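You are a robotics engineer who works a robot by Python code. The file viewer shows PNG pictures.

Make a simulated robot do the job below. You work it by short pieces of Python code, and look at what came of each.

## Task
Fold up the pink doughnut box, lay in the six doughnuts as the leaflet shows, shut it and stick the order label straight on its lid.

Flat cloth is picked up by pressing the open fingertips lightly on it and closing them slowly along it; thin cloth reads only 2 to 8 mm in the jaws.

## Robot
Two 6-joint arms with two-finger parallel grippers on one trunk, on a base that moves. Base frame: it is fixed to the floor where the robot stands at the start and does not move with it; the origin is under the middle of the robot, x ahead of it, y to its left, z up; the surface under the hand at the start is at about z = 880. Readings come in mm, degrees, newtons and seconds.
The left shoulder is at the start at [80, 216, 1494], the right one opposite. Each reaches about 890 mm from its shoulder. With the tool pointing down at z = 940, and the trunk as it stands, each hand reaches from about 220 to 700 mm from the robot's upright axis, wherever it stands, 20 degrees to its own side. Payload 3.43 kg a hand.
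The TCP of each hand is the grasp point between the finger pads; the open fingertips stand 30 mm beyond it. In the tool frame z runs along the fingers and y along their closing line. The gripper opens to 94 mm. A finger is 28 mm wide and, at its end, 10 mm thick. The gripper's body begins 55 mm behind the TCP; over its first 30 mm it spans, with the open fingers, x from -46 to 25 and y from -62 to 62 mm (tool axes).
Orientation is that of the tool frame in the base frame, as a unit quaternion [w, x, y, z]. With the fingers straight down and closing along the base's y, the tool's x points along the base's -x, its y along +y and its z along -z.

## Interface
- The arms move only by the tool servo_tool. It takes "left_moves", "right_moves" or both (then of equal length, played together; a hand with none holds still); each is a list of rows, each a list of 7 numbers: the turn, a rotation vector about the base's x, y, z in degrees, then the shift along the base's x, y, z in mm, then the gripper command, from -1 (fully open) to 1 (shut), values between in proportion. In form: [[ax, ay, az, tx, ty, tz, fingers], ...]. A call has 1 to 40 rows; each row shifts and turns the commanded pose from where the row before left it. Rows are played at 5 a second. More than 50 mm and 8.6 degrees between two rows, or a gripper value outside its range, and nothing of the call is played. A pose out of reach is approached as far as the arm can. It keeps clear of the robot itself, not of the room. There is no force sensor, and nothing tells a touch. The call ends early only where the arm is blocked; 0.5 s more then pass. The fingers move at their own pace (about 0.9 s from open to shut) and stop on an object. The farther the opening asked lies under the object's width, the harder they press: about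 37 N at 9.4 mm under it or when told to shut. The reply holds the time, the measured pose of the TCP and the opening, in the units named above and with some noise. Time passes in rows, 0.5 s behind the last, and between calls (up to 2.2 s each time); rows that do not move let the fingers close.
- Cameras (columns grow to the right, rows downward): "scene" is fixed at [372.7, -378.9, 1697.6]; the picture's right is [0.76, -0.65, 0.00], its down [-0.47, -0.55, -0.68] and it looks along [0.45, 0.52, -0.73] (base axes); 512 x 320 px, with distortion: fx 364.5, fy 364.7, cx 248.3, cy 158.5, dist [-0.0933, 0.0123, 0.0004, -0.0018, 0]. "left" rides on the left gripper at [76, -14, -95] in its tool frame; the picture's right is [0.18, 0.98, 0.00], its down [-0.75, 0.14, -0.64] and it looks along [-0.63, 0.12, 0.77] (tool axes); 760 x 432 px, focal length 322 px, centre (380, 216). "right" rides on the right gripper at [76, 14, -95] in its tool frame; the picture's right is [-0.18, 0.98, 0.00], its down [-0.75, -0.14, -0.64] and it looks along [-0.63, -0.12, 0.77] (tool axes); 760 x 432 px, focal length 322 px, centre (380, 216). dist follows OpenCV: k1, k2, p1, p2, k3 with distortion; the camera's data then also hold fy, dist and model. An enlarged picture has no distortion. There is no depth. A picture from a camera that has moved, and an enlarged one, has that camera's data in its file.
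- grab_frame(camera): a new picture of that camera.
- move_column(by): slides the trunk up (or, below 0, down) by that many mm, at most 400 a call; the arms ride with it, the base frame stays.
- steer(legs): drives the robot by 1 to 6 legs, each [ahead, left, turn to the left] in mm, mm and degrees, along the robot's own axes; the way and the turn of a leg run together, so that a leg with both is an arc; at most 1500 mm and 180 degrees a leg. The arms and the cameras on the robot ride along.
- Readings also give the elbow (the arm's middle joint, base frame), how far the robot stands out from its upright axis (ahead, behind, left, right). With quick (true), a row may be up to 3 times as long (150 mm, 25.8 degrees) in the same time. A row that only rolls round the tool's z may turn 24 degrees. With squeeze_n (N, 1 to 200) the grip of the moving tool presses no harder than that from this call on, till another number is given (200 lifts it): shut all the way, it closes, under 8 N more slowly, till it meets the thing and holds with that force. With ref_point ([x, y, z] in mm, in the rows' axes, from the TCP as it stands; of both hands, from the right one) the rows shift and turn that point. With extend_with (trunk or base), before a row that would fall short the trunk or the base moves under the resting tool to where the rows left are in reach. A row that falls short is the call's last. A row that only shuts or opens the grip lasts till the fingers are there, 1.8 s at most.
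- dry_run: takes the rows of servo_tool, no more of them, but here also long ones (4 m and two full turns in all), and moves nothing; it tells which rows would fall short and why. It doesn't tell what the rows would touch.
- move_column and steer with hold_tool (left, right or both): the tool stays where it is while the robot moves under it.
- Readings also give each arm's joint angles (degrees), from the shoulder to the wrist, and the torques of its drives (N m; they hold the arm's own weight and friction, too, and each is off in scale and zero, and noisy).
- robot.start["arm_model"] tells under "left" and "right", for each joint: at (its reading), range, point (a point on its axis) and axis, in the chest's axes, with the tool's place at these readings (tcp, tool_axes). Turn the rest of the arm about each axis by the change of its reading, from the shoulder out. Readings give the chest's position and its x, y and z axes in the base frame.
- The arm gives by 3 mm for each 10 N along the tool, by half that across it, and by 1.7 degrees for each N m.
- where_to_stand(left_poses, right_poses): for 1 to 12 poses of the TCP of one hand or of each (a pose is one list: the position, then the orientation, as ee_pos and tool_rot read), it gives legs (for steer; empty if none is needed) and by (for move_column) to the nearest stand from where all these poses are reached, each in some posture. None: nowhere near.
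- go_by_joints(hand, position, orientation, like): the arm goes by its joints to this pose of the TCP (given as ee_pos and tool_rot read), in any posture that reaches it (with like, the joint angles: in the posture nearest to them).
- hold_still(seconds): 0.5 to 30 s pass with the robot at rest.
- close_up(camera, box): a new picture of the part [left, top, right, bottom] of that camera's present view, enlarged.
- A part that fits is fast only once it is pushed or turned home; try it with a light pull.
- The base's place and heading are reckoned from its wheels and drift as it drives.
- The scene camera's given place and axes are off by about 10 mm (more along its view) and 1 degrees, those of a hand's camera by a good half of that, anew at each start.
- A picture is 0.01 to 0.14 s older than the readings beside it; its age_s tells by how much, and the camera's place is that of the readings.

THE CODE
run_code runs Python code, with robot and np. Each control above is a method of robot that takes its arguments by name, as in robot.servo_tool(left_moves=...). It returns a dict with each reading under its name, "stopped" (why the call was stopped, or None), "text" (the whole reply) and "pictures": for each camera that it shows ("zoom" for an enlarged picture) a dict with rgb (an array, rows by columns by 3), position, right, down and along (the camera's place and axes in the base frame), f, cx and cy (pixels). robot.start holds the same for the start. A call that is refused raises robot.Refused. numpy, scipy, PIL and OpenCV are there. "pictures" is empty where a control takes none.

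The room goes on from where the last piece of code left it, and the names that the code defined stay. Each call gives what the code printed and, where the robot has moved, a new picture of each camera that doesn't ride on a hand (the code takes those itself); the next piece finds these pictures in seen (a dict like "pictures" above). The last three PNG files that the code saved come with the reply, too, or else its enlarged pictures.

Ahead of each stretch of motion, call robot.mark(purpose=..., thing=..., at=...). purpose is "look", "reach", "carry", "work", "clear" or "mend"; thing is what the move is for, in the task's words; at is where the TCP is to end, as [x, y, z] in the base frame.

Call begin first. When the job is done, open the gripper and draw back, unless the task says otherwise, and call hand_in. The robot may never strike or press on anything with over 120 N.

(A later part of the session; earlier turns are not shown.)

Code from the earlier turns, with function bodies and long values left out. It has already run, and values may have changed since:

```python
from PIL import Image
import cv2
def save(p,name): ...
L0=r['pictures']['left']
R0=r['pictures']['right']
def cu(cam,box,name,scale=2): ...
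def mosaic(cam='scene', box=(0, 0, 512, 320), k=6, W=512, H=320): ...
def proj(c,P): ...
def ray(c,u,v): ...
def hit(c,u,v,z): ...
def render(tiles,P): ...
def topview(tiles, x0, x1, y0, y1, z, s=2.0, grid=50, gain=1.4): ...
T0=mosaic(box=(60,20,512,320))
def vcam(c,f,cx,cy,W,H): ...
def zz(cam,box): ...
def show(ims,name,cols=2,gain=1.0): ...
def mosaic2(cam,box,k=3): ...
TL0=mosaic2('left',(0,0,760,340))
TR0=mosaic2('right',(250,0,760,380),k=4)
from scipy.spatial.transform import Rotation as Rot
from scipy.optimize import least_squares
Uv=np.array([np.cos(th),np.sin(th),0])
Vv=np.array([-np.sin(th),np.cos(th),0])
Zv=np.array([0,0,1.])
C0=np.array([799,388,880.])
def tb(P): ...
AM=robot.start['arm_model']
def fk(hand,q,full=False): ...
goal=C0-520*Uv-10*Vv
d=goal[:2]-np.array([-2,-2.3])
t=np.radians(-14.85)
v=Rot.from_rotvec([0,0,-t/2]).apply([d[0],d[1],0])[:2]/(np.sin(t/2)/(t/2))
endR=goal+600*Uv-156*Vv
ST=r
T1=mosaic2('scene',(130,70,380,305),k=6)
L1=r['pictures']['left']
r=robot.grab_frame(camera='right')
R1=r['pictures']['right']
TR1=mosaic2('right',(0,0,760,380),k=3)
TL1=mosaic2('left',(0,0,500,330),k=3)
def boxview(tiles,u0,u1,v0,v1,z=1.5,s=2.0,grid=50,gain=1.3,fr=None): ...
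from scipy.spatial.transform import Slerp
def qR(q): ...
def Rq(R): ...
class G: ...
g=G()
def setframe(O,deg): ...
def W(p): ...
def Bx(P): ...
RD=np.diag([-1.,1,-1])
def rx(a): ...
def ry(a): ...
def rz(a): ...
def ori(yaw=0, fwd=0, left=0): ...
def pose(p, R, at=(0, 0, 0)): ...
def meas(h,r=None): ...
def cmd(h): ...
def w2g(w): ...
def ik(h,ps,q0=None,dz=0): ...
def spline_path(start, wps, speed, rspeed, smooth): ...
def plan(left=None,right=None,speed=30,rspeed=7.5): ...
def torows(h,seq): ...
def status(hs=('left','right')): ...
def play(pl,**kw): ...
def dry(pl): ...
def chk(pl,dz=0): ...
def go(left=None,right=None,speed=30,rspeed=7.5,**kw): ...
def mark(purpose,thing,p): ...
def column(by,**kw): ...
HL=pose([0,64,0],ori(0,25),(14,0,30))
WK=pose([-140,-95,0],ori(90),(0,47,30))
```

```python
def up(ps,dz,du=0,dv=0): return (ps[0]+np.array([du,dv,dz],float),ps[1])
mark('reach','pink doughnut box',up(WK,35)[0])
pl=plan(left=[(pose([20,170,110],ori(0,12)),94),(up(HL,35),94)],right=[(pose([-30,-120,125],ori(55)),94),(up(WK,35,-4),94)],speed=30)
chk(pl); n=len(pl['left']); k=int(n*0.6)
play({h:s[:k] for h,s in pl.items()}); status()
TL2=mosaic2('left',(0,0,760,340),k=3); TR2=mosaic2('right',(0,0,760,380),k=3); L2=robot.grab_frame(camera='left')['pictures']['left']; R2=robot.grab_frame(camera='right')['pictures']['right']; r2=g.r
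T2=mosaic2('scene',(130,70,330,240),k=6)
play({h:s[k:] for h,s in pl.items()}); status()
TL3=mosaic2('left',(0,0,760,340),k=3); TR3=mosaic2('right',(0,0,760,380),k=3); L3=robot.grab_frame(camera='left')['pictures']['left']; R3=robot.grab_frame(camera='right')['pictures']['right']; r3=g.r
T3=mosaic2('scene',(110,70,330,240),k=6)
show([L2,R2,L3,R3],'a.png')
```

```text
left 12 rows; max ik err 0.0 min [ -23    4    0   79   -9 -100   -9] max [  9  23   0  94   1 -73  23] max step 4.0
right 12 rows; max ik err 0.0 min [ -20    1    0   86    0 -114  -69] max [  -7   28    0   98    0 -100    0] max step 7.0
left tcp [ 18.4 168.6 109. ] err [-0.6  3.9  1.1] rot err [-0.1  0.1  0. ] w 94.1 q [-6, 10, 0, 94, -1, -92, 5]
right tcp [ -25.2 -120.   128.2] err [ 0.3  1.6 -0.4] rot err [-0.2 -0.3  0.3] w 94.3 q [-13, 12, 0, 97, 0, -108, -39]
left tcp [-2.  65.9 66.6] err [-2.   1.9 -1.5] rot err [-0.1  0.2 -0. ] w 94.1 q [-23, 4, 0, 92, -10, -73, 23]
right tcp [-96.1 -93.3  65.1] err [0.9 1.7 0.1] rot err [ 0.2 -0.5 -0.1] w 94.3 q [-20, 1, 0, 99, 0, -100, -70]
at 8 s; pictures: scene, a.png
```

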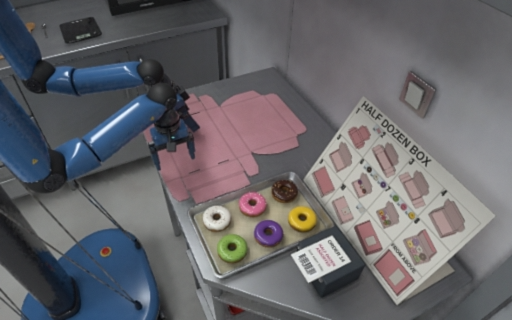

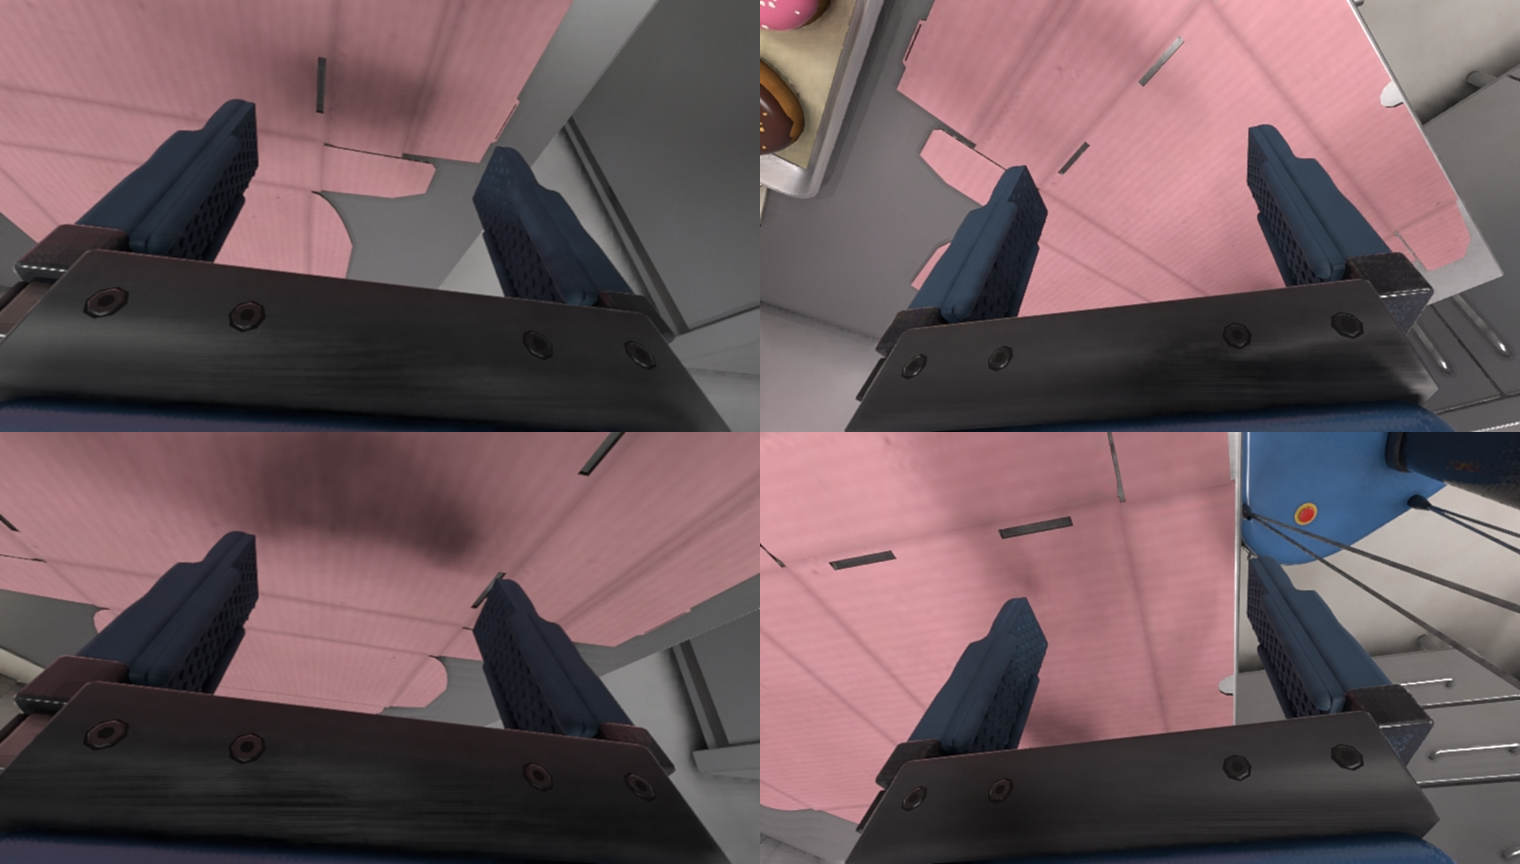

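```python
# blank outline (half, v>=0), symmetric
def blank_polys():
    side=[(-89,132),(-89,185),(-85.5,185),(-82,241),(-63,241),(-62,243.5),(-31,243.5),(-30,241),(30,241),(31,243.5),(62,243.5),(63,241),(82,241),(85.5,185),(89,185),(89,132)]
    fe=[(-139.5,129.5),(-138,129.5),(-134,188),(-123,212.5),(-95,212.5),(-91,208.5),(-91,129.5)]
    be=[(-u,v) for u,v in fe]
    wing=[(140,122),(143,122),(144,128),(150,136),(165,147),(190,158),(214,165.5),(289,165.5),(305,122)]
    tuck=[(311,117),(337,117),(347,114),(354,107),(357,97)]
    core=[(-139.5,0),(-139.5,129.5),(-89,129.5),(-89,132),(89,132),(89,129.5),(139.5,129.5),(139.5,122),(311,122)]+tuck+[(357,0)]
    P=[side,fe,be,wing,core]; P=P+[[(u,-v) for u,v in p] for p in P]
    holes=[[(su*29,sv*124.3),(su*64.5,sv*124.3),(su*64.5,sv*128.7),(su*29,sv*128.7)] for su in(1,-1) for sv in (1,-1)]
    holes.append([(-139.5+10*np.cos(a),10*np.sin(a)) for a in np.linspace(0,2*np.pi,24)])
    return P,holes
FE=[]
for sv in (1,-1):
    for su in (1,-1): FE+=[(su*29,sv*126.5),(su*64.5,sv*126.5),(su*82,sv*241),(su*93,sv*211),(su*123,sv*212.5),(su*88,sv*185)]
    FE+=[(289,sv*165.5),(308,sv*121),(141,sv*127),(350,sv*110)]
FE.append((-134,0)); FE=np.array(FE,float)
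def pinkness(im):
    im=im.astype(float); s=im.sum(-1)+1e-3
    a=(im[...,0]-im[...,1])/s; return a
PS=6.; 
def maskpatch(c,h):
    n=int(2*h*PS); m=np.zeros((n*3,n*3),np.uint8); P,Hs=blank_polys()
    def px(p): p=np.array(p,float); return np.round((np.stack([c[1]+h-p[:,1],c[0]+h-p[:,0]],1)*PS*3-.5)*16).astype(np.int32)
    for p in P: cv2.fillPoly(m,[px(p)],255,shift=4)
    for p in Hs: cv2.fillPoly(m,[px(p)],0,shift=4)
    return cv2.resize(m,(n,n),interpolation=cv2.INTER_AREA).astype(np.float32)/255
def findfeat(tiles,fr,c,search=10,h=8):
    im=boxview(tiles,c[0]-h-search,c[0]+h+search,c[1]-h-search,c[1]+h+search,z=0,s=PS,grid=0,gain=1,fr=fr).astype(np.float32)
    if (im.sum(-1)==0).mean()>0.6: return None
    a=(im[...,0]-im[...,1]); ref=np.percentile(a,90)
    if ref<20: return None
    a=np.clip(a/ref,0,0.85)/0.85
    t=cv2.GaussianBlur(maskpatch(c,h),(0,0),1.5); a=cv2.GaussianBlur(a.astype(np.float32),(0,0),1.0)
    res=cv2.matchTemplate(a,t,cv2.TM_CCOEFF_NORMED); _,sc,_,(x,y)=cv2.minMaxLoc(res)
    if x in(0,res.shape[1]-1) or y in (0,res.shape[0]-1): return None
    win=im[y:y+t.shape[0],x:x+t.shape[1]]
    if (win.sum(-1)==0).any() or ((win[...,2]-win[...,0])>14).mean()>0.01: return None
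    p=np.array([c[0]+search-y/PS,c[1]+search-x/PS]); return p,sc,win
views={'S0':('scene',T0),'S1':('scene',T1),'S3':('scene',T3),'L0':('left',TL0),'R0':('right',TR0),'L1':('left',TL1),'R1':('right',TR1),'L2':('left',TL2),'R2':('right',TR2),'L3':('left',TL3),'R3':('right',TR3)}
OBS=[]; pats=[]
for k,(cam,tiles) in views.items():
    O=C0+[0,0,1.5]+((-4*Uv-12.5*Vv) if cam=='scene' else 0); fr=(O,Uv,Vv); out=[]
    for i,c in enumerate(FE):
        f=findfeat(tiles,fr,c,search=6 if cam=='scene' else 14)
        if f and f[1]>0.9:
            Pw=O+f[0][0]*Uv+f[0][1]*Vv; t=tiles[0]; d=Pw-t['position']; d=np.array([d@t['right'],d@t['down'],d@t['along']])
            OBS.append((k,i,d/np.linalg.norm(d))); out.append((i,np.round(f[0]-c,1).tolist()))
    print(k,out)
```

```text
S0 [(0, [-0.5, 0.3]), (1, [-0.7, 0.0]), (2, [-0.5, -0.3]), (3, [-0.8, 0.0]), (4, [-1.7, -0.3]), (5, [-0.8, -0.8]), (6, [-0.2, 1.2]), (7, [-0.3, 1.5]), (8, [-0.7, 1.7]), (9, [-0.7, 2.5]), (10, [0.2, 2.8]), (11, [-0.5, 1.5]), (12, [-0.2, -3.3]), (13, [-0.5, -2.7]), (14, [-0.3, -0.5]), (15, [-1.0, -2.7]), (16, [0.2, 0.2]), (17, [0.5, 0.0]), (19, [0.3, 0.0]), (20, [3.5, 5.7]), (21, [0.7, -1.7]), (22, [0.5, 0.8]), (23, [0.2, 1.0]), (24, [0.0, 0.5]), (25, [0.0, 0.5]), (26, [0.7, 0.7]), (27, [0.0, -0.2]), (28, [1.5, -1.5]), (29, [0.7, -3.8]), (30, [0.8, -2.0]), (31, [0.2, -3.5]), (32, [-0.2, 2.2])]
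S1 [(0, [-0.7, 0.3]), (1, [-0.5, 0.0]), (3, [-0.8, -0.2]), (4, [-1.7, -0.3]), (5, [-0.8, -0.8]), (6, [-0.2, 1.3]), (7, [-0.3, 1.7]), (13, [-0.7, -2.7]), (14, [-0.5, -1.0]), (15, [-0.8, -2.7]), (16, [0.2, 0.2]), (17, [0.3, -0.2]), (18, [1.2, -0.5]), (19, [0.7, -1.2]), (20, [0.2, -1.3]), (21, [0.7, -1.7]), (22, [0.5, 0.8]), (23, [0.2, 1.0]), (24, [0.0, 0.7]), (25, [0.0, 0.5]), (26, [0.5, 0.8]), (27, [0.0, -0.3]), (28, [1.7, -1.5]), (29, [0.8, -3.5]), (30, [0.8, -2.0]), (31, [0.3, -3.3]), (32, [-0.2, 2.2])]
S3 [(1, [-0.5, 0.0]), (2, [-0.5, -0.5]), (3, [-0.8, -0.3]), (4, [-1.7, -0.5]), (5, [-0.8, -1.0]), (12, [-0.2, -3.5]), (13, [-0.5, -2.8]), (14, [-0.5, -0.8]), (15, [-0.8, -2.8]), (16, [0.2, 0.2]), (17, [0.3, 0.0]), (18, [1.0, -0.7]), (19, [0.5, -1.2]), (20, [0.0, -1.3]), (21, [0.5, -1.7]), (22, [0.7, 0.8]), (23, [0.2, 1.0]), (24, [0.0, 0.5]), (25, [0.2, 0.5]), (26, [0.5, 0.8]), (27, [0.0, -0.5]), (28, [1.7, -1.5]), (29, [0.8, -3.5]), (30, [0.8, -2.0]), (31, [0.5, -3.2])]
L0 [(22, [-0.3, -1.0]), (23, [-2.8, -0.8]), (32, [-9.8, 10.2])]
R0 [(15, [8.0, 4.7]), (18, [2.7, 1.0]), (19, [2.3, -1.3]), (20, [2.3, -1.5]), (21, [2.3, -1.7]), (30, [3.8, -0.5])]
L1 [(1, [-6.7, 0.0]), (2, [-5.2, 7.0]), (5, [-5.2, 4.7]), (14, [-1.7, 0.2])]
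R1 [(12, [6.7, 4.7]), (13, [6.2, 4.5]), (14, [2.3, 6.0]), (17, [-0.8, -1.0]), (18, [-0.7, -5.0]), (19, [-0.5, -4.5]), (20, [-0.3, -4.7]), (21, [-0.5, -3.5]), (28, [6.0, -2.8]), (29, [5.7, -3.0]), (30, [1.3, -2.0]), (31, [6.8, -2.7])]
L2 [(0, [-10.7, 4.7]), (2, [-7.3, 9.7]), (3, [-7.3, 8.7]), (4, [-6.5, 8.7]), (5, [-7.5, 7.3]), (12, [0.3, 4.3]), (14, [-5.0, 4.5])]
R2 [(9, [-1.3, 12.8]), (10, [-1.3, 13.0]), (16, [0.0, 1.0]), (17, [1.3, 0.8]), (18, [1.7, -3.3]), (19, [1.7, -2.8]), (20, [2.2, -3.0]), (21, [1.8, -1.8]), (22, [-1.0, 1.3]), (23, [-2.5, 1.5]), (28, [9.8, -1.2]), (32, [-3.2, 6.2])]
L3 [(2, [-7.8, 10.0]), (6, [-11.8, 6.2]), (12, [4.2, 6.8]), (13, [4.2, 5.7]), (14, [-5.8, 6.0]), (30, [-5.3, -6.2])]
R3 [(16, [2.0, 2.2]), (17, [4.2, 2.2]), (22, [0.3, 2.7]), (23, [-1.8, 2.8]), (32, [-3.3, 8.7])]
at 8 s; pictures: none, as the robot has not moved
```

```python
def camRT(t): return np.array(t['position'],float),np.stack([t['right'],t['down'],t['along']],1)
def corr(cam,t,x):
    P,R=camRT(t); u,s,vt=np.linalg.svd(R); R=u@vt
    return P+R@x[:3], R@Rot.from_rotvec(np.radians(x[3:6])).as_matrix()
nF=len(FE); CI={'scene':0,'left':6,'right':12}; HV=[k for k in views if k[0]!='S']
def unpack(x): return x[:18],x[18:22],x[22:25],x[25:25+2*nF].reshape(-1,2),x[25+2*nF:].reshape(-1,6)
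mir=[int(np.argmin(np.linalg.norm(FE-np.array([u,-v]),axis=1))) for u,v in FE]
def resid(x,parts=False):
    cams,b,od,F,pv=unpack(x); B=rz(b[3]); Pw=b[:3]+np.c_[F,np.zeros(nF)]@B.T
    cs={}
    for k,(cam,tiles) in views.items():
        xx=cams[CI[cam]:CI[cam]+6].copy()
        if k in HV: xx=xx+pv[HV.index(k)]
        P,R=corr(cam,tiles[0],xx)
        if k in('L0','R0'): Q=rz(od[2]); P=Q@P+[od[0],od[1],0]; R=Q@R
        cs[k]=(P,R)
    e=[]
    for k,i,d in OBS:
        P,R=cs[k]; dw=R@d; h=P+dw*(b[2]-P[2])/dw[2]; 
        e.append((h-Pw[i])[:2]/(0.25 if k[0]=='S' else 0.2+np.linalg.norm(h-P)/1500))
    e=np.array(e)
    pr=[cams[0:3]/[7,7,12],cams[3:6]/0.8,cams[6:9]/4,cams[9:12]/0.5,cams[12:15]/4,cams[15:18]/0.5,[(b[2]-881.5)/3],od/[8,8,0.6],(F-FE).ravel()/4,(F-F[mir]*[1,-1]).ravel()/0.3,(pv/[.5,.5,.5,.12,.12,.12]).ravel()]
    if parts: return e
    ee=e.ravel(); ee=np.sign(ee)*np.sqrt(4*np.log1p((ee/2)**2))
    return np.concatenate([ee]+[np.ravel(p) for p in pr]+[extra(x)])
extra=lambda x: np.zeros(0)
x0=np.r_[np.zeros(18),C0[0],C0[1],881.5,-14.85,0,0,0,FE.ravel(),np.zeros(6*len(HV))]
s=least_squares(resid,x0); X=s.x; cams,b,od,F,pv=unpack(X)
sd=np.sqrt(np.diag(np.linalg.inv(s.jac.T@s.jac)))
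np.set_printoptions(suppress=True,linewidth=160,precision=2)
print(cams.reshape(3,6)); print(sd[:18].reshape(3,6)); print(b,sd[18:22],od); print(pv)
e=resid(X,True); print('bad',[(o[0],o[1],np.round(x,1).tolist()) for o,x in zip(OBS,e) if np.abs(x).max()>2.5], np.median(np.abs(e)))
print(np.c_[FE,F][:16],F[32])
```

```text
[[-12.59   4.1    4.05   0.68   0.41  -0.12]
 [ -4.77   2.88  10.49   0.32   0.15   0.18]
 [ -0.11  -3.49   2.35  -0.02   0.23  -0.02]]
[[2.19 1.42 2.75 0.04 0.12 0.12]
 [1.14 1.82 1.12 0.1  0.18 0.12]
 [0.62 1.34 1.38 0.1  0.13 0.14]]
[797.22 390.07 882.47 -15.01] [1.1  0.84 1.75 0.17] [-0.53  5.6  -0.21]
[[ 0.01 -0.31  0.23  0.1   0.01  0.11]
 [ 0.05  0.14 -0.04  0.    0.03  0.  ]
 [-0.82 -0.5  -0.2   0.13 -0.16  0.04]
 [ 0.03 -0.26  0.15 -0.    0.    0.04]
 [ 0.04  0.22  0.15 -0.15  0.02 -0.07]
 [-0.    0.2  -0.06 -0.02 -0.04 -0.04]
 [ 0.7   0.63 -0.02 -0.06  0.14 -0.06]
 [-0.07 -0.13 -0.01  0.02  0.02 -0.  ]]
bad [('S0', 11, [-0.5, -5.5]), ('S0', 19, [0.2, 4.8]), ('S0', 20, [20.9, 24.2]), ('S3', 5, [-0.8, -2.8]), ('L0', 32, [-2.6, 12.9]), ('R0', 18, [1.0, 4.5]), ('L1', 5, [1.0, 2.8]), ('L2', 12, [-6.1, 0.2])] 0.2796294234749784
[[  29.    126.5    28.25  128.02]
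 [  64.5   126.5    64.15  128.06]
 [  82.    241.     82.23  244.22]
 [  93.    211.     92.91  214.13]
 [ 123.    212.5   122.48  215.77]
 [  88.    185.     87.8   187.55]
 [ -29.    126.5   -29.6   128.07]
 [ -64.5   126.5   -65.55  128.07]
 [ -82.    241.    -83.36  243.94]
 [ -93.    211.    -94.37  214.06]
 [-123.    212.5  -123.8   215.53]
 [ -88.    185.    -89.46  188.31]
 [ 289.    165.5   291.94  167.1 ]
 [ 308.    121.    310.54  123.09]
 [ 141.    127.    141.59  129.02]
 [ 350.    110.    352.84  112.17]] [-135.36   -0.02]
at 8 s; pictures: none, as the robot has not moved
```

```python
g.cal={k:cams[v:v+6].copy() for k,v in CI.items()}
def fix(cam,t):
    P,R=corr(cam,t,g.cal[cam]); o=dict(t); o['position']=P; o['right'],o['down'],o['along']=R.T; return o
MOUNT={}
for h,sg in(('left',-1),('right',1)):
    p=np.array([76,sg*14,-95.]); al=np.array([-0.6315,-sg*0.1192,0.7661]); 
    ri=np.array([-sg*0.1846,0.9828,0]); dn=np.cross(al,ri); R=np.stack([ri,dn,al],1); u,_,vt=np.linalg.svd(R); MOUNT[h]=(p,u@vt)
def toolfrom(h,t):
    P,R=camRT(t); Rt=R@MOUNT[h][1].T; return P-Rt@MOUNT[h][0],Rt
for h,t,r in(('left',L0,robot.start),('right',R0,robot.start),('left',L1,ST),('right',R1,ST),('left',L2,r2),('right',R2,r2),('left',L3,r3),('right',R3,r3),('left',TL3[0],r3),('left',TL3[-1],r3)):
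    P,R=toolfrom(h,t); print(h,P-r[h+'_ee_pos'],Rot.from_matrix(R.T@qR(r[h+'_tool_rot'])).as_rotvec(degrees=True),t['age_s'])
def finger_edges(w,th=10):
    E=[]
    for s in(1,-1):
        c=[(14,s*w/2),(-14,s*w/2),(-14,s*(w/2+th)),(14,s*(w/2+th))]
        for i in range(4):
            E.append(((*c[i],30),(*c[(i+1)%4],30))); E.append(((*c[i],30),(*c[i],0)))
    return np.array(E,float)
def draw(t,segs,col=(255,255,0),im=None,sc=1,gain=1):
    if im is None:
        im=np.clip(np.asarray(t['rgb'])*gain,0,255).astype(np.uint8); im=cv2.resize(im,None,fx=sc,fy=sc,interpolation=cv2.INTER_CUBIC) if sc!=1 else im.copy()
    for a,b_ in segs:
        a=np.array(a,float); b_=np.array(b_,float)
        da=(a-t['position'])@t['along']; db=(b_-t['position'])@t['along']
        if da<20 and db<20: continue
        if da<20: a=a+(b_-a)*(20-da)/(db-da)
        if db<20: b_=b_+(a-b_)*(20-db)/(da-db)
        p=np.clip((proj(t,np.array([a,b_]))*sc-.5)*8,-1e7,1e7).round().astype(int); cv2.line(im,tuple(map(int,p[0])),tuple(map(int,p[1])),col,1,cv2.LINE_AA,3)
    return im
ims=[]
for h,boxes in(('left',[[150,80,320,180],[430,130,600,230]]),('right',[[170,150,340,250],[440,110,610,210]])):
    for bx in boxes:
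        t=zz(h,bx); P,R=toolfrom(h,t); E=finger_edges(94.2)@R.T+P
        im=draw(fix(h,t),E,gain=2.0); im=draw(t,E,(255,0,0),im); ims.append(im)
show(ims,'a.png')
t=zz('scene',[135,125,220,178]); P,R=toolfrom('right',R3); E=finger_edges(94.2)@R.T+P
im=draw(fix('scene',t),E,sc=2,gain=1.8); P,R=toolfrom('left',L3); im=draw(fix('scene',t),finger_edges(94.2)@R.T+P,im=im,sc=2); show([im],'b.png')
```

```text
left [1.02 0.33 1.15] [ 0.   -0.   -0.05] 0.049
right [-1.31 -0.43 -1.  ] [-0.03 -0.01  0.01] 0.053
left [ 0.88  1.76 -0.13] [-0.06 -0.02 -0.05] 0.024
right [-0.73 -1.28  0.1 ] [-0.09 -0.06  0.11] 0.028
left [-1.    0.46 -1.08] [-0.15 -0.15 -0.16] 0.032
right [-0.67 -0.67 -0.85] [0.11 0.07 0.02] 0.036
left [ 0.91  0.1  -2.04] [-0.  -0.   0.1] 0.035
right [ 0.39 -1.15  1.27] [ 0.01 -0.11  0.09] 0.039
left [ 0.91  0.1  -2.04] [-0.  -0.   0.1] 0.035
left [ 0.91  0.1  -2.04] [-0.  -0.   0.1] 0.035
at 8 s; pictures: a.png, b.png
```

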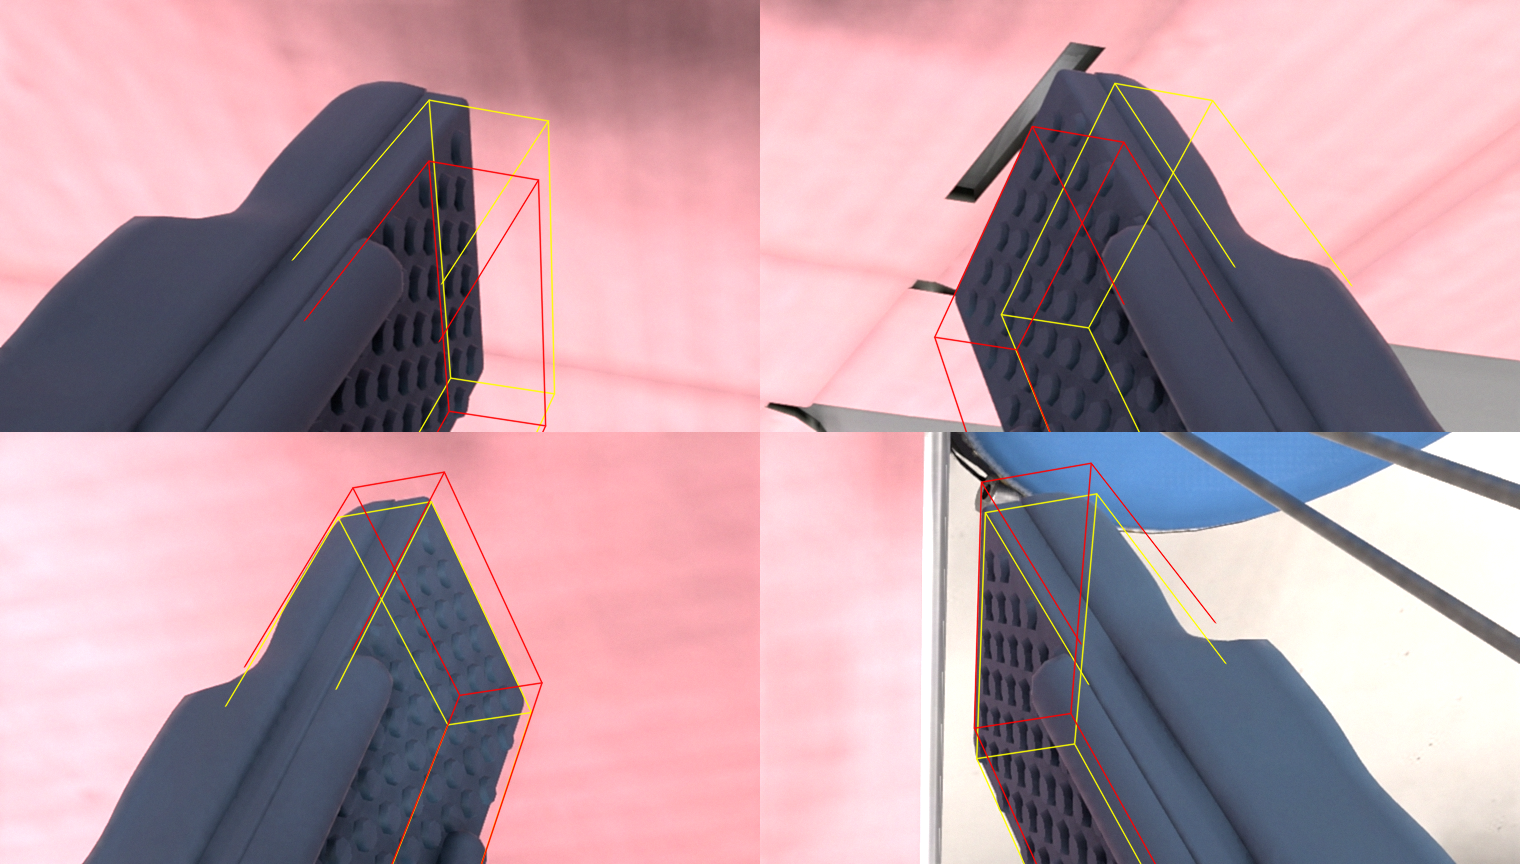

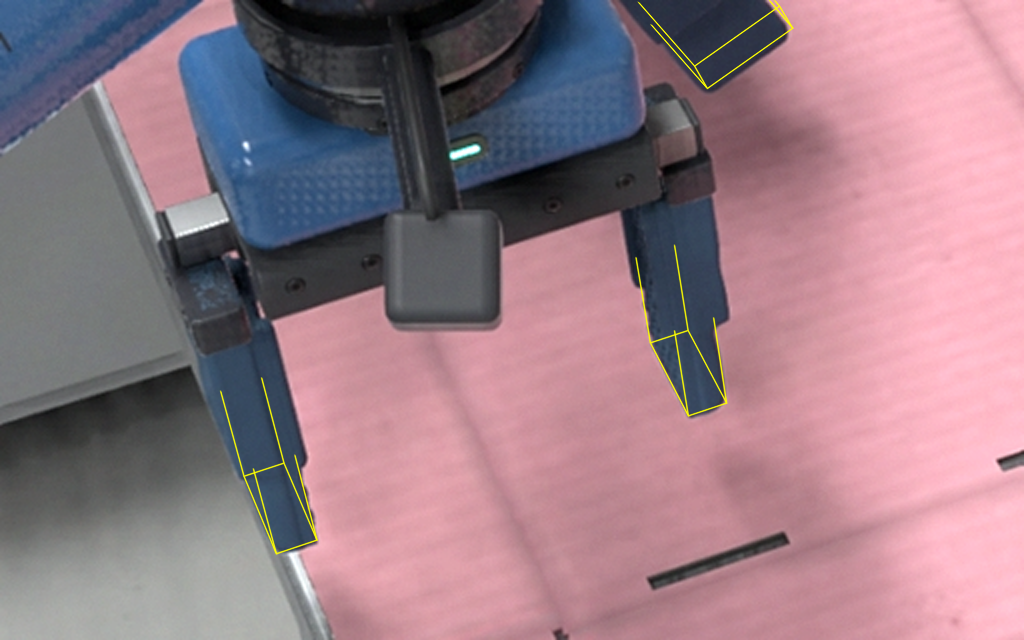

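```python
FO=[]
for h,bx,obs in(('left',[150,80,320,180],[((14,-47.1),(468,98)),((-14,-47.1),(483,368))]),('left',[430,130,600,230],[((14,47.1),(302,69)),((-14,47.1),(195,297))]),
               ('right',[170,150,340,250],[((14,-47.1),(430,65)),((-14,-47.1),(525,275))]),('right',[440,110,610,210],[((14,47.1),(223,75)),((-14,47.1),(214,323))])):
    t=zz(h,bx)
    for p,(u,v) in obs: FO.append((h,np.array([p[0]*0.975,p[1],29.8]),np.array([(u-t['cx'])/t['f'],(v-t['cy'])/t['f']])))
def extra(x):
    o=[]
    for h,p,n in FO:
        xx=x[CI[h]:CI[h]+6]; P,R=MOUNT[h]; P=P+R@xx[:3]; R=R@Rot.from_rotvec(np.radians(xx[3:])).as_matrix(); d=(p-P)@R
        o+=list((d[:2]-n*d[2])/0.3)
    return np.array(o)
bad={('S0',11),('S0',19),('S0',20),('L0',32),('R0',18),('L2',12)}
OBS=[o for o in OBS if (o[0],o[1]) not in bad]
s=least_squares(resid,x0); X=s.x; cams,b,od,F,pv=unpack(X)
print(cams.reshape(3,6)); print(b,od); print(pv); print(extra(X).reshape(-1,2).T)
e=resid(X,True); print('bad',[(o[0],o[1],np.round(x,1).tolist()) for o,x in zip(OBS,e) if np.abs(x).max()>2.5], np.median(np.abs(e)),s.cost)
```

```text
[[-11.4    4.43  -3.83   0.72   0.42  -0.06]
 [  1.27   4.26  12.69   0.25   0.07   0.1 ]
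 [  0.35  -2.73   2.87   0.01   0.21   0.05]]
[800.16 392.92 880.55 -15.08] [-1.88 -0.19 -0.  ]
[[-0.25 -0.32 -0.03  0.09 -0.07  0.02]
 [ 0.33  0.34 -0.17  0.01  0.05  0.09]
 [-0.76 -0.35 -0.16  0.09 -0.16  0.04]
 [ 0.57  0.03 -0.03 -0.08  0.13  0.07]
 [-0.38  0.2   0.07 -0.03 -0.05 -0.04]
 [ 0.27  0.59  0.12 -0.08 -0.04 -0.04]
 [-0.25 -0.48 -0.55  0.02  0.02  0.01]
 [-0.3   0.18  0.55 -0.04  0.   -0.02]]
[[ 0.86  1.32 -0.15 -0.03 -1.27  0.05 -0.11  0.3 ]
 [ 0.16  1.38 -0.68  0.36  0.63 -0.41  0.24 -1.87]]
bad [('S3', 5, [-0.9, -3.1]), ('L1', 5, [0.9, 2.5])] 0.2700057932434477 95.67301248319866
at 8 s; pictures: 266_zoom.png, 267_zoom.png, 268_zoom.png
```

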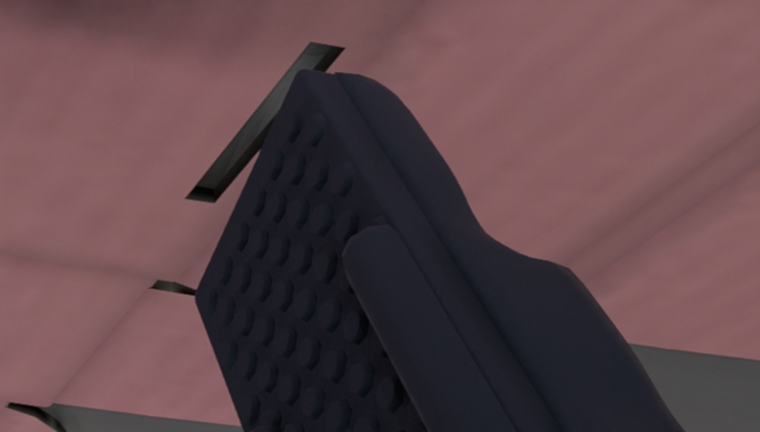

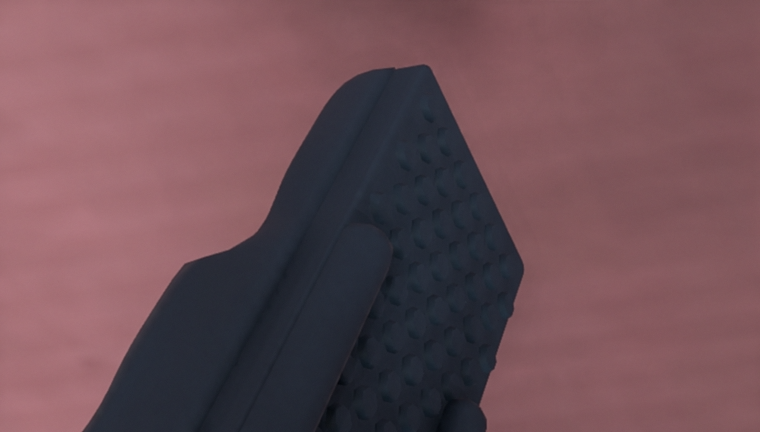

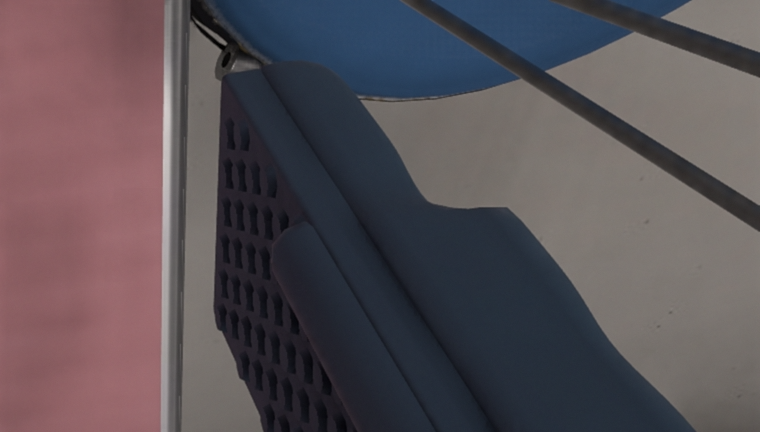

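```python
g.cal={k:cams[v:v+6].copy() for k,v in CI.items()}
uc=F[:12,0].mean()*0+ (F[[0,1,6,7,16,17,22,23],0].mean())
setframe(np.r_[b[:2],b[2]-1.5]+rz(b[3])@[uc,0,0],b[3]); print(g.O,uc); print((F-[uc,0])[:16].T,F[32]-[uc,0])
def bv(cam,tiles,u0,u1,v0,v1,z=1.5,s=2.,grid=50,gain=1.3):
    return boxview([fix(cam,t) for t in tiles],u0,u1,v0,v1,z,s,grid,gain,fr=(g.O,g.B[:,0],g.B[:,1]))
Image.fromarray(bv('scene',T3,-160,370,-270,20,s=2.8,grid=10*5)).save('a.png')
a=bv('right',TR3,-160,-40,-180,20,s=6,grid=10,gain=1.0); b2=bv('right',TR2,40,160,-250,-50,s=6,grid=10,gain=1.0)
show([a,b2],'b.png',cols=1)
```

```text
[798.92 393.25 879.05] -1.2835073583540826
[[  29.22   65.47   83.67   94.49  124.34   89.32  -29.21  -65.56  -83.53  -94.66 -124.38  -89.56  295.54  314.3   143.66  357.  ]
 [ 129.47  129.48  246.84  216.5   218.15  189.68  129.57  129.47  246.63  216.42  217.91  190.61  168.92  124.44  130.46  113.41]] [-136.03   -0.05]
at 8 s; pictures: a.png, b.png
```

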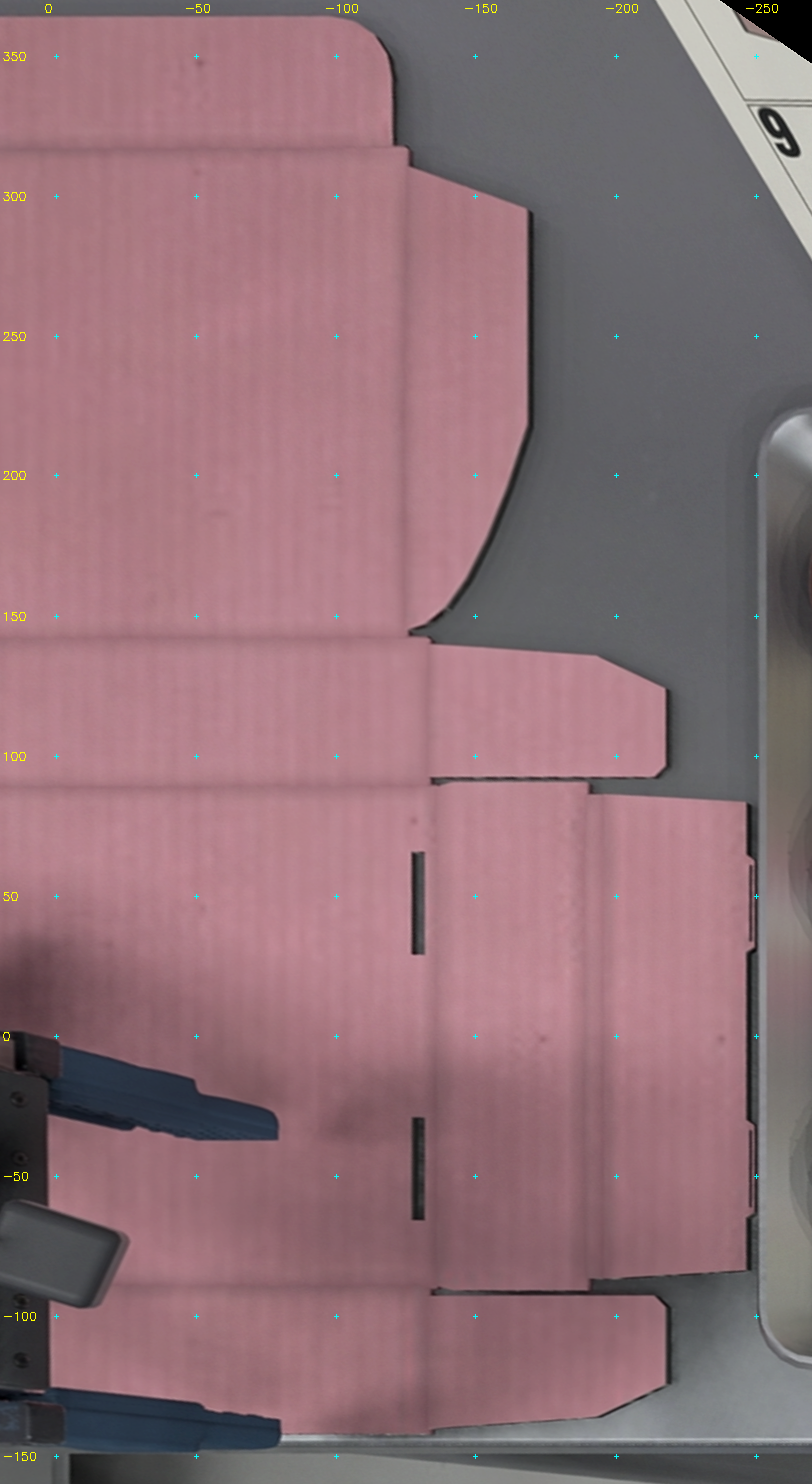

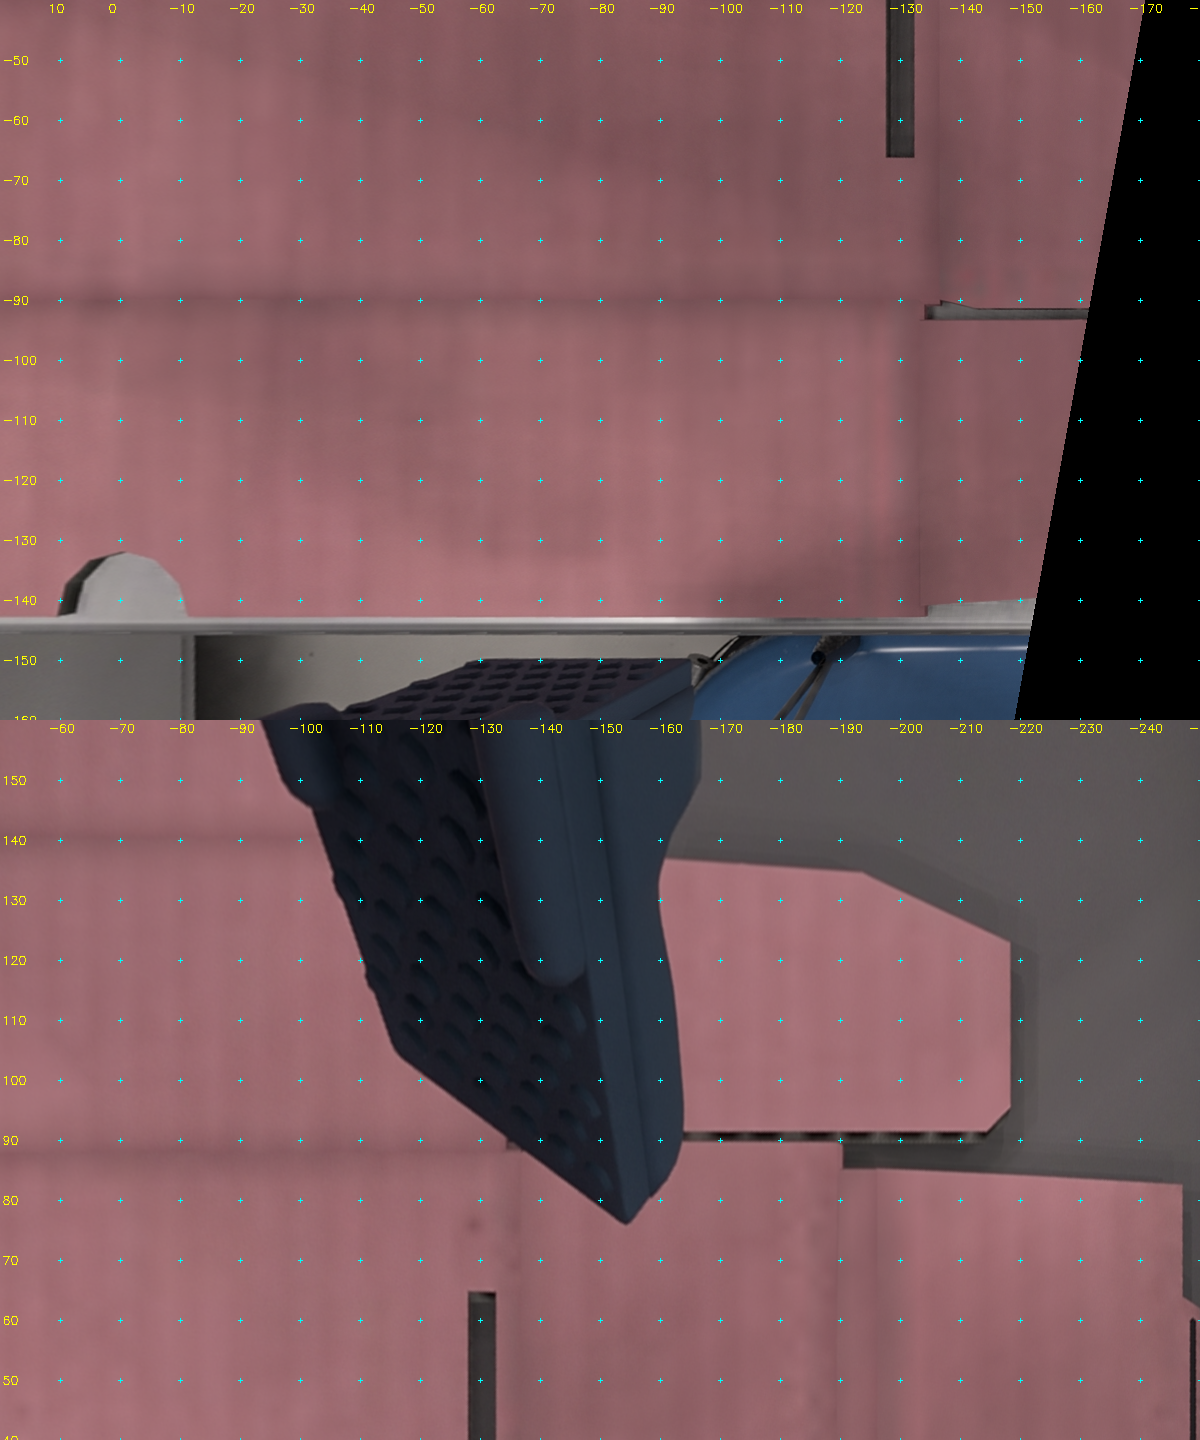

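```python
HL=pose([0,62,-3.0],ori(0,25),(14,0,30))
mark('reach','pink doughnut box',HL[0])
go(left=[(up(HL,9),94,20),(HL,94,5)])
print(g.r['left_joint torques'])
HL2=up(HL,0,-12,40)
mark('work','pink doughnut box',HL2[0])
go(left=[(HL2,94,10)],right=[(pose([-160,-55,14],ori(90),(0,47,30)),94)])
def toolB(h,t=None):
    t=t or robot.grab_frame(camera=h)['pictures'][h]; P,R=toolfrom(h,t); m=meas(h)
    return ((Bx(P)+m[0])/2,g.B.T@R)
def locate(cam,tiles,guess,idx=range(33),search=8,thr=0.88):
    O=W([guess[0],guess[1],1.5]); B=g.B@rz(guess[2]); ts=[fix(cam,t) for t in tiles]; a=[];bb=[]
    for i in idx:
        c=FC[i]; 
        f=findfeat2(ts,(O,B[:,0],B[:,1]),i,search)
        if f and f[1]>thr: a.append(c); bb.append(np.array(guess[:2])+rz(guess[2])[:2,:2]@f[0])
    a=np.array(a); bb=np.array(bb)
    s=least_squares(lambda x:(a@rz(x[2])[:2,:2].T+x[:2]-bb).ravel(),np.array(guess,float),loss='cauchy',f_scale=0.5)
    print(cam,len(a),'pose',s.x,'med',np.median(np.abs(s.fun))); return s.x
FC=F-[uc,0]
def findfeat2(ts,fr,i,search):
    d=FC[i]-FE[i]; O=fr[0]+d[0]*fr[1]+d[1]*fr[2]; f=findfeat(ts,(O,fr[1],fr[2]),FE[i],search)
    return None if f is None else (f[0]+d,f[1])
Ts=mosaic2('scene',(110,70,330,220),k=6); locate('scene',Ts,(-12,40,0))
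Tr=mosaic2('right',(0,0,760,330),k=3); print(toolB('right'),toolB('left'))
try: locate('right',Tr,(-12,40,0))
except Exception as e: print(e)
def gf(h): return robot.grab_frame(camera=h)['pictures'][h]
show([gf('left'),gf('right')],'a.png')
```

```text
left tcp [-0.9 62.6 36.6] err [-0.9  0.6  6.4] rot err [-0.1 -0.3 -0.1] w 94.0 q [-22, 4, 0, 86, -10, -67, 23]
[-1.3, 4.9, 1.3, 3.2, 0.41, -0.3, -0.13]
left tcp [-10.7  98.5  36.1] err [ 1.3 -3.5  5.9] rot err [-0.1 -0.6 -0.5] w 93.7 q [-17, 1, 0, 90, -7, -66, 18]
right tcp [-111.7  -53.5   42.5] err [ 1.3  1.5 -1.5] rot err [ 0.2 -0.5  0.2] w 94.3 q [-28, 2, 0, 94, 0, -95, -62]
scene 6 pose [-8.94 32.38 -0.53] med 0.07869493333950572
(array([-112.  ,  -54.3 ,   42.59]), array([[ 0.01, -1.  ,  0.01],
       [-1.  , -0.01,  0.  ],
       [-0.  , -0.01, -1.  ]])) (array([-10.77,  99.34,  35.51]), array([[-0.9 ,  0.01,  0.43],
       [ 0.01,  1.  , -0.  ],
       [-0.43, -0.  , -0.9 ]]))
matmul: Input operand 1 has a mismatch in its core dimension 0, with gufunc signature (n?,k),(k,m?)->(n?,m?) (size 2 is different from 0)
at 10 s; pictures: scene, a.png
```

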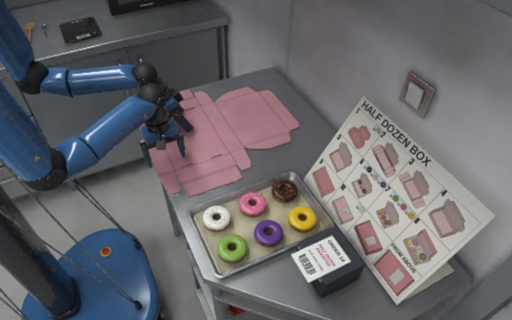

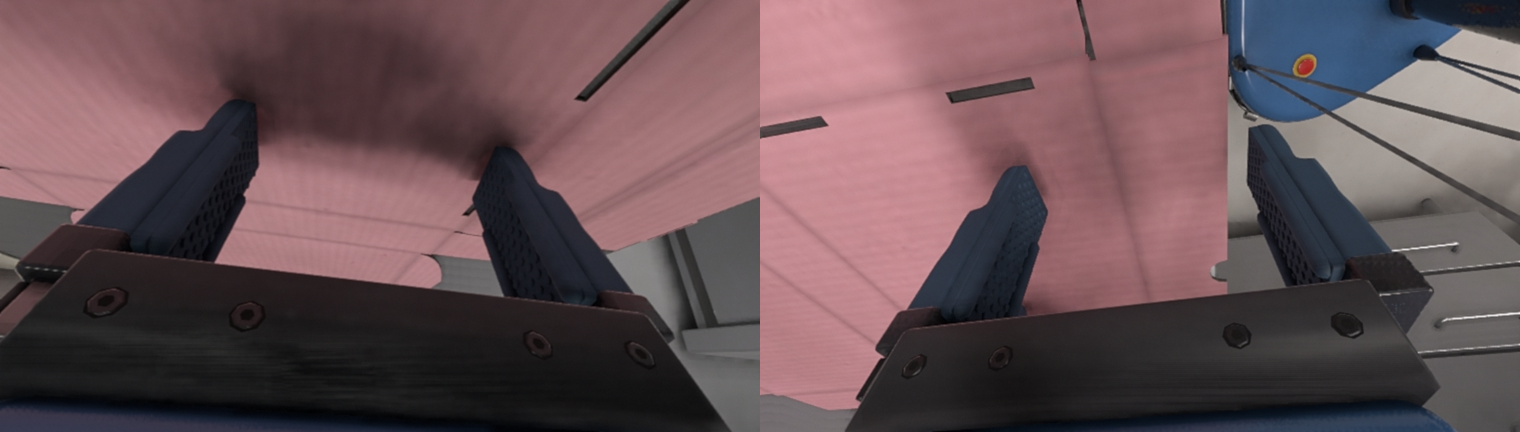

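```python
g.O=g.O+[0,0,0.9]   # table height from the touch
BOX=np.array([-8.94,32.38,-0.53])
def rebase(x):
    setframe(W([x[0],x[1],0]),g.deg+x[2])
g.TO=g.O.copy(); g.TB=g.B.copy()   # table frame
rebase(BOX); status()
HL=(np.array([meas('left')[0][0],meas('left')[0][1],cmd('left')[0][2]]),cmd('left')[1])
RW=ori(90,15); TIP=(0,47,30); off=np.array([-1.0,0,0.6])
def fw(u,z,v=-90): return pose(np.array([u,v,z])+off,RW,TIP)
def arc1(a,r): 
    a=np.radians(a); return fw(-89.3-r*np.cos(a)+6*0.26,1+r*np.sin(a)-6*0.966)
mark('reach','front wall of the box',arc1(0,51)[0])
go(left=[(HL,94)],right=[(arc1(0,57),94,8),(arc1(0,50.8),94,3)])
mark('work','front wall of the box',arc1(35,51)[0])
go(right=[(arc1(a,50.8),94,6) for a in (8,16,25,35)])
show([gf('right'),zz('scene',[135,120,235,205])],'a.png')
```

```text
left tcp [-2.4 66.1 35.2] err [ 1.3 -3.4  5.9] rot err [-0.1 -0.6 -0.5] w 93.7 q [-17, 1, 0, 90, -7, -66, 18]
right tcp [-101.9  -86.8   41.6] err [ 1.3  1.6 -1.5] rot err [ 0.2 -0.5  0.2] w 94.3 q [-28, 2, 0, 94, 0, -95, -62]
left tcp [-1.  66.8 37. ] err [1.4 0.7 7.7] rot err [-0.2 -0.2 -0.4] w 93.9 q [-17, 1, 0, 90, -7, -67, 18]
right tcp [-103.   -87.5   36.5] err [-1.1  2.5 -0.5] rot err [-0.3 -0.1  0.3] w 94.3 q [-32, -5, 0, 99, -8, -82, -57]
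right tcp [-92.6 -88.5  66.8] err [0.1 1.5 0.7] rot err [-0.2 -0.2  0.3] w 94.3 q [-31, -4, 0, 104, -8, -87, -58]
at 13 s; pictures: scene, a.png
```

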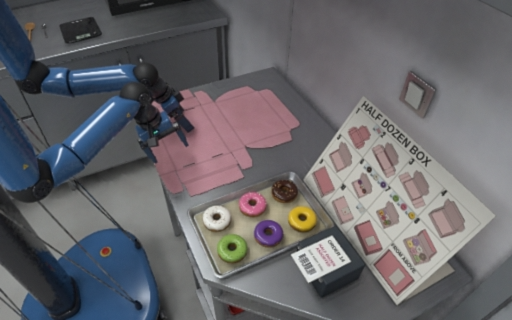

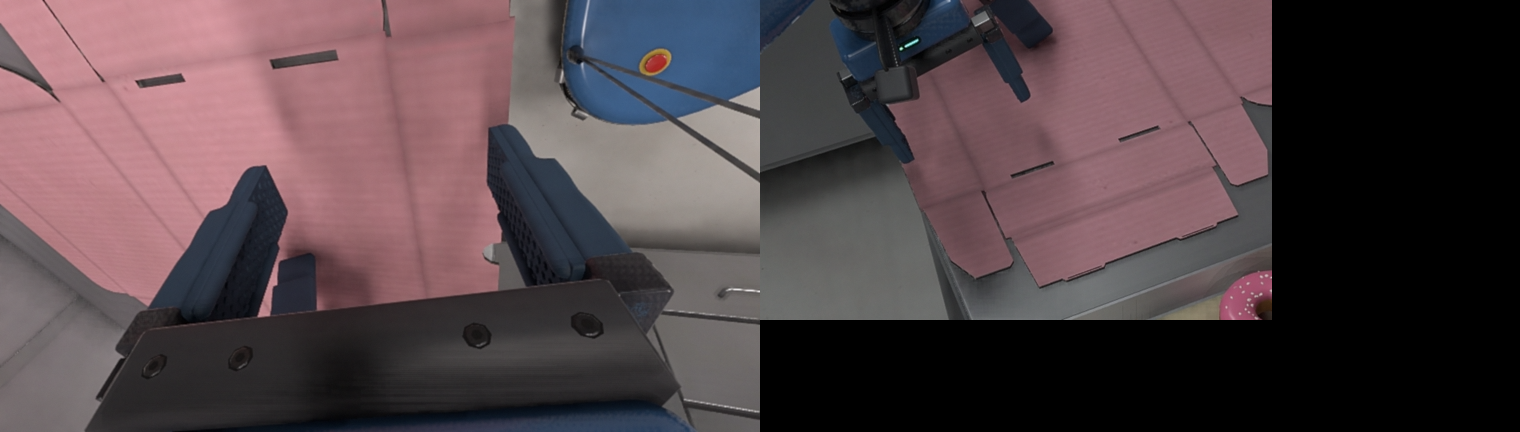

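```python
Ts=mosaic2('scene',(130,90,310,210),k=6); locate('scene',Ts,(0,0,0))
Tr=mosaic2('right',(0,0,760,330),k=3); print(toolB('right')[0])
try: locate('right',Tr,(0,0,0))
except Exception as e: print(e)
a=bv('right',Tr,-160,-20,-160,20,s=5,grid=10,gain=1.0,z=0.6); b2=bv('scene',Ts,-160,-20,-260,20,s=5,grid=10,gain=1.2,z=0.6)
show([a,b2],'a.png',cols=1)
```

```text
scene 20 pose [ 2.02 -0.66  0.77] med 0.1471993554668103
[-92.5  -88.9   66.78]
right 8 pose [ 0.68 -0.84  0.82] med 0.495152783831724
at 13 s; pictures: a.png
```

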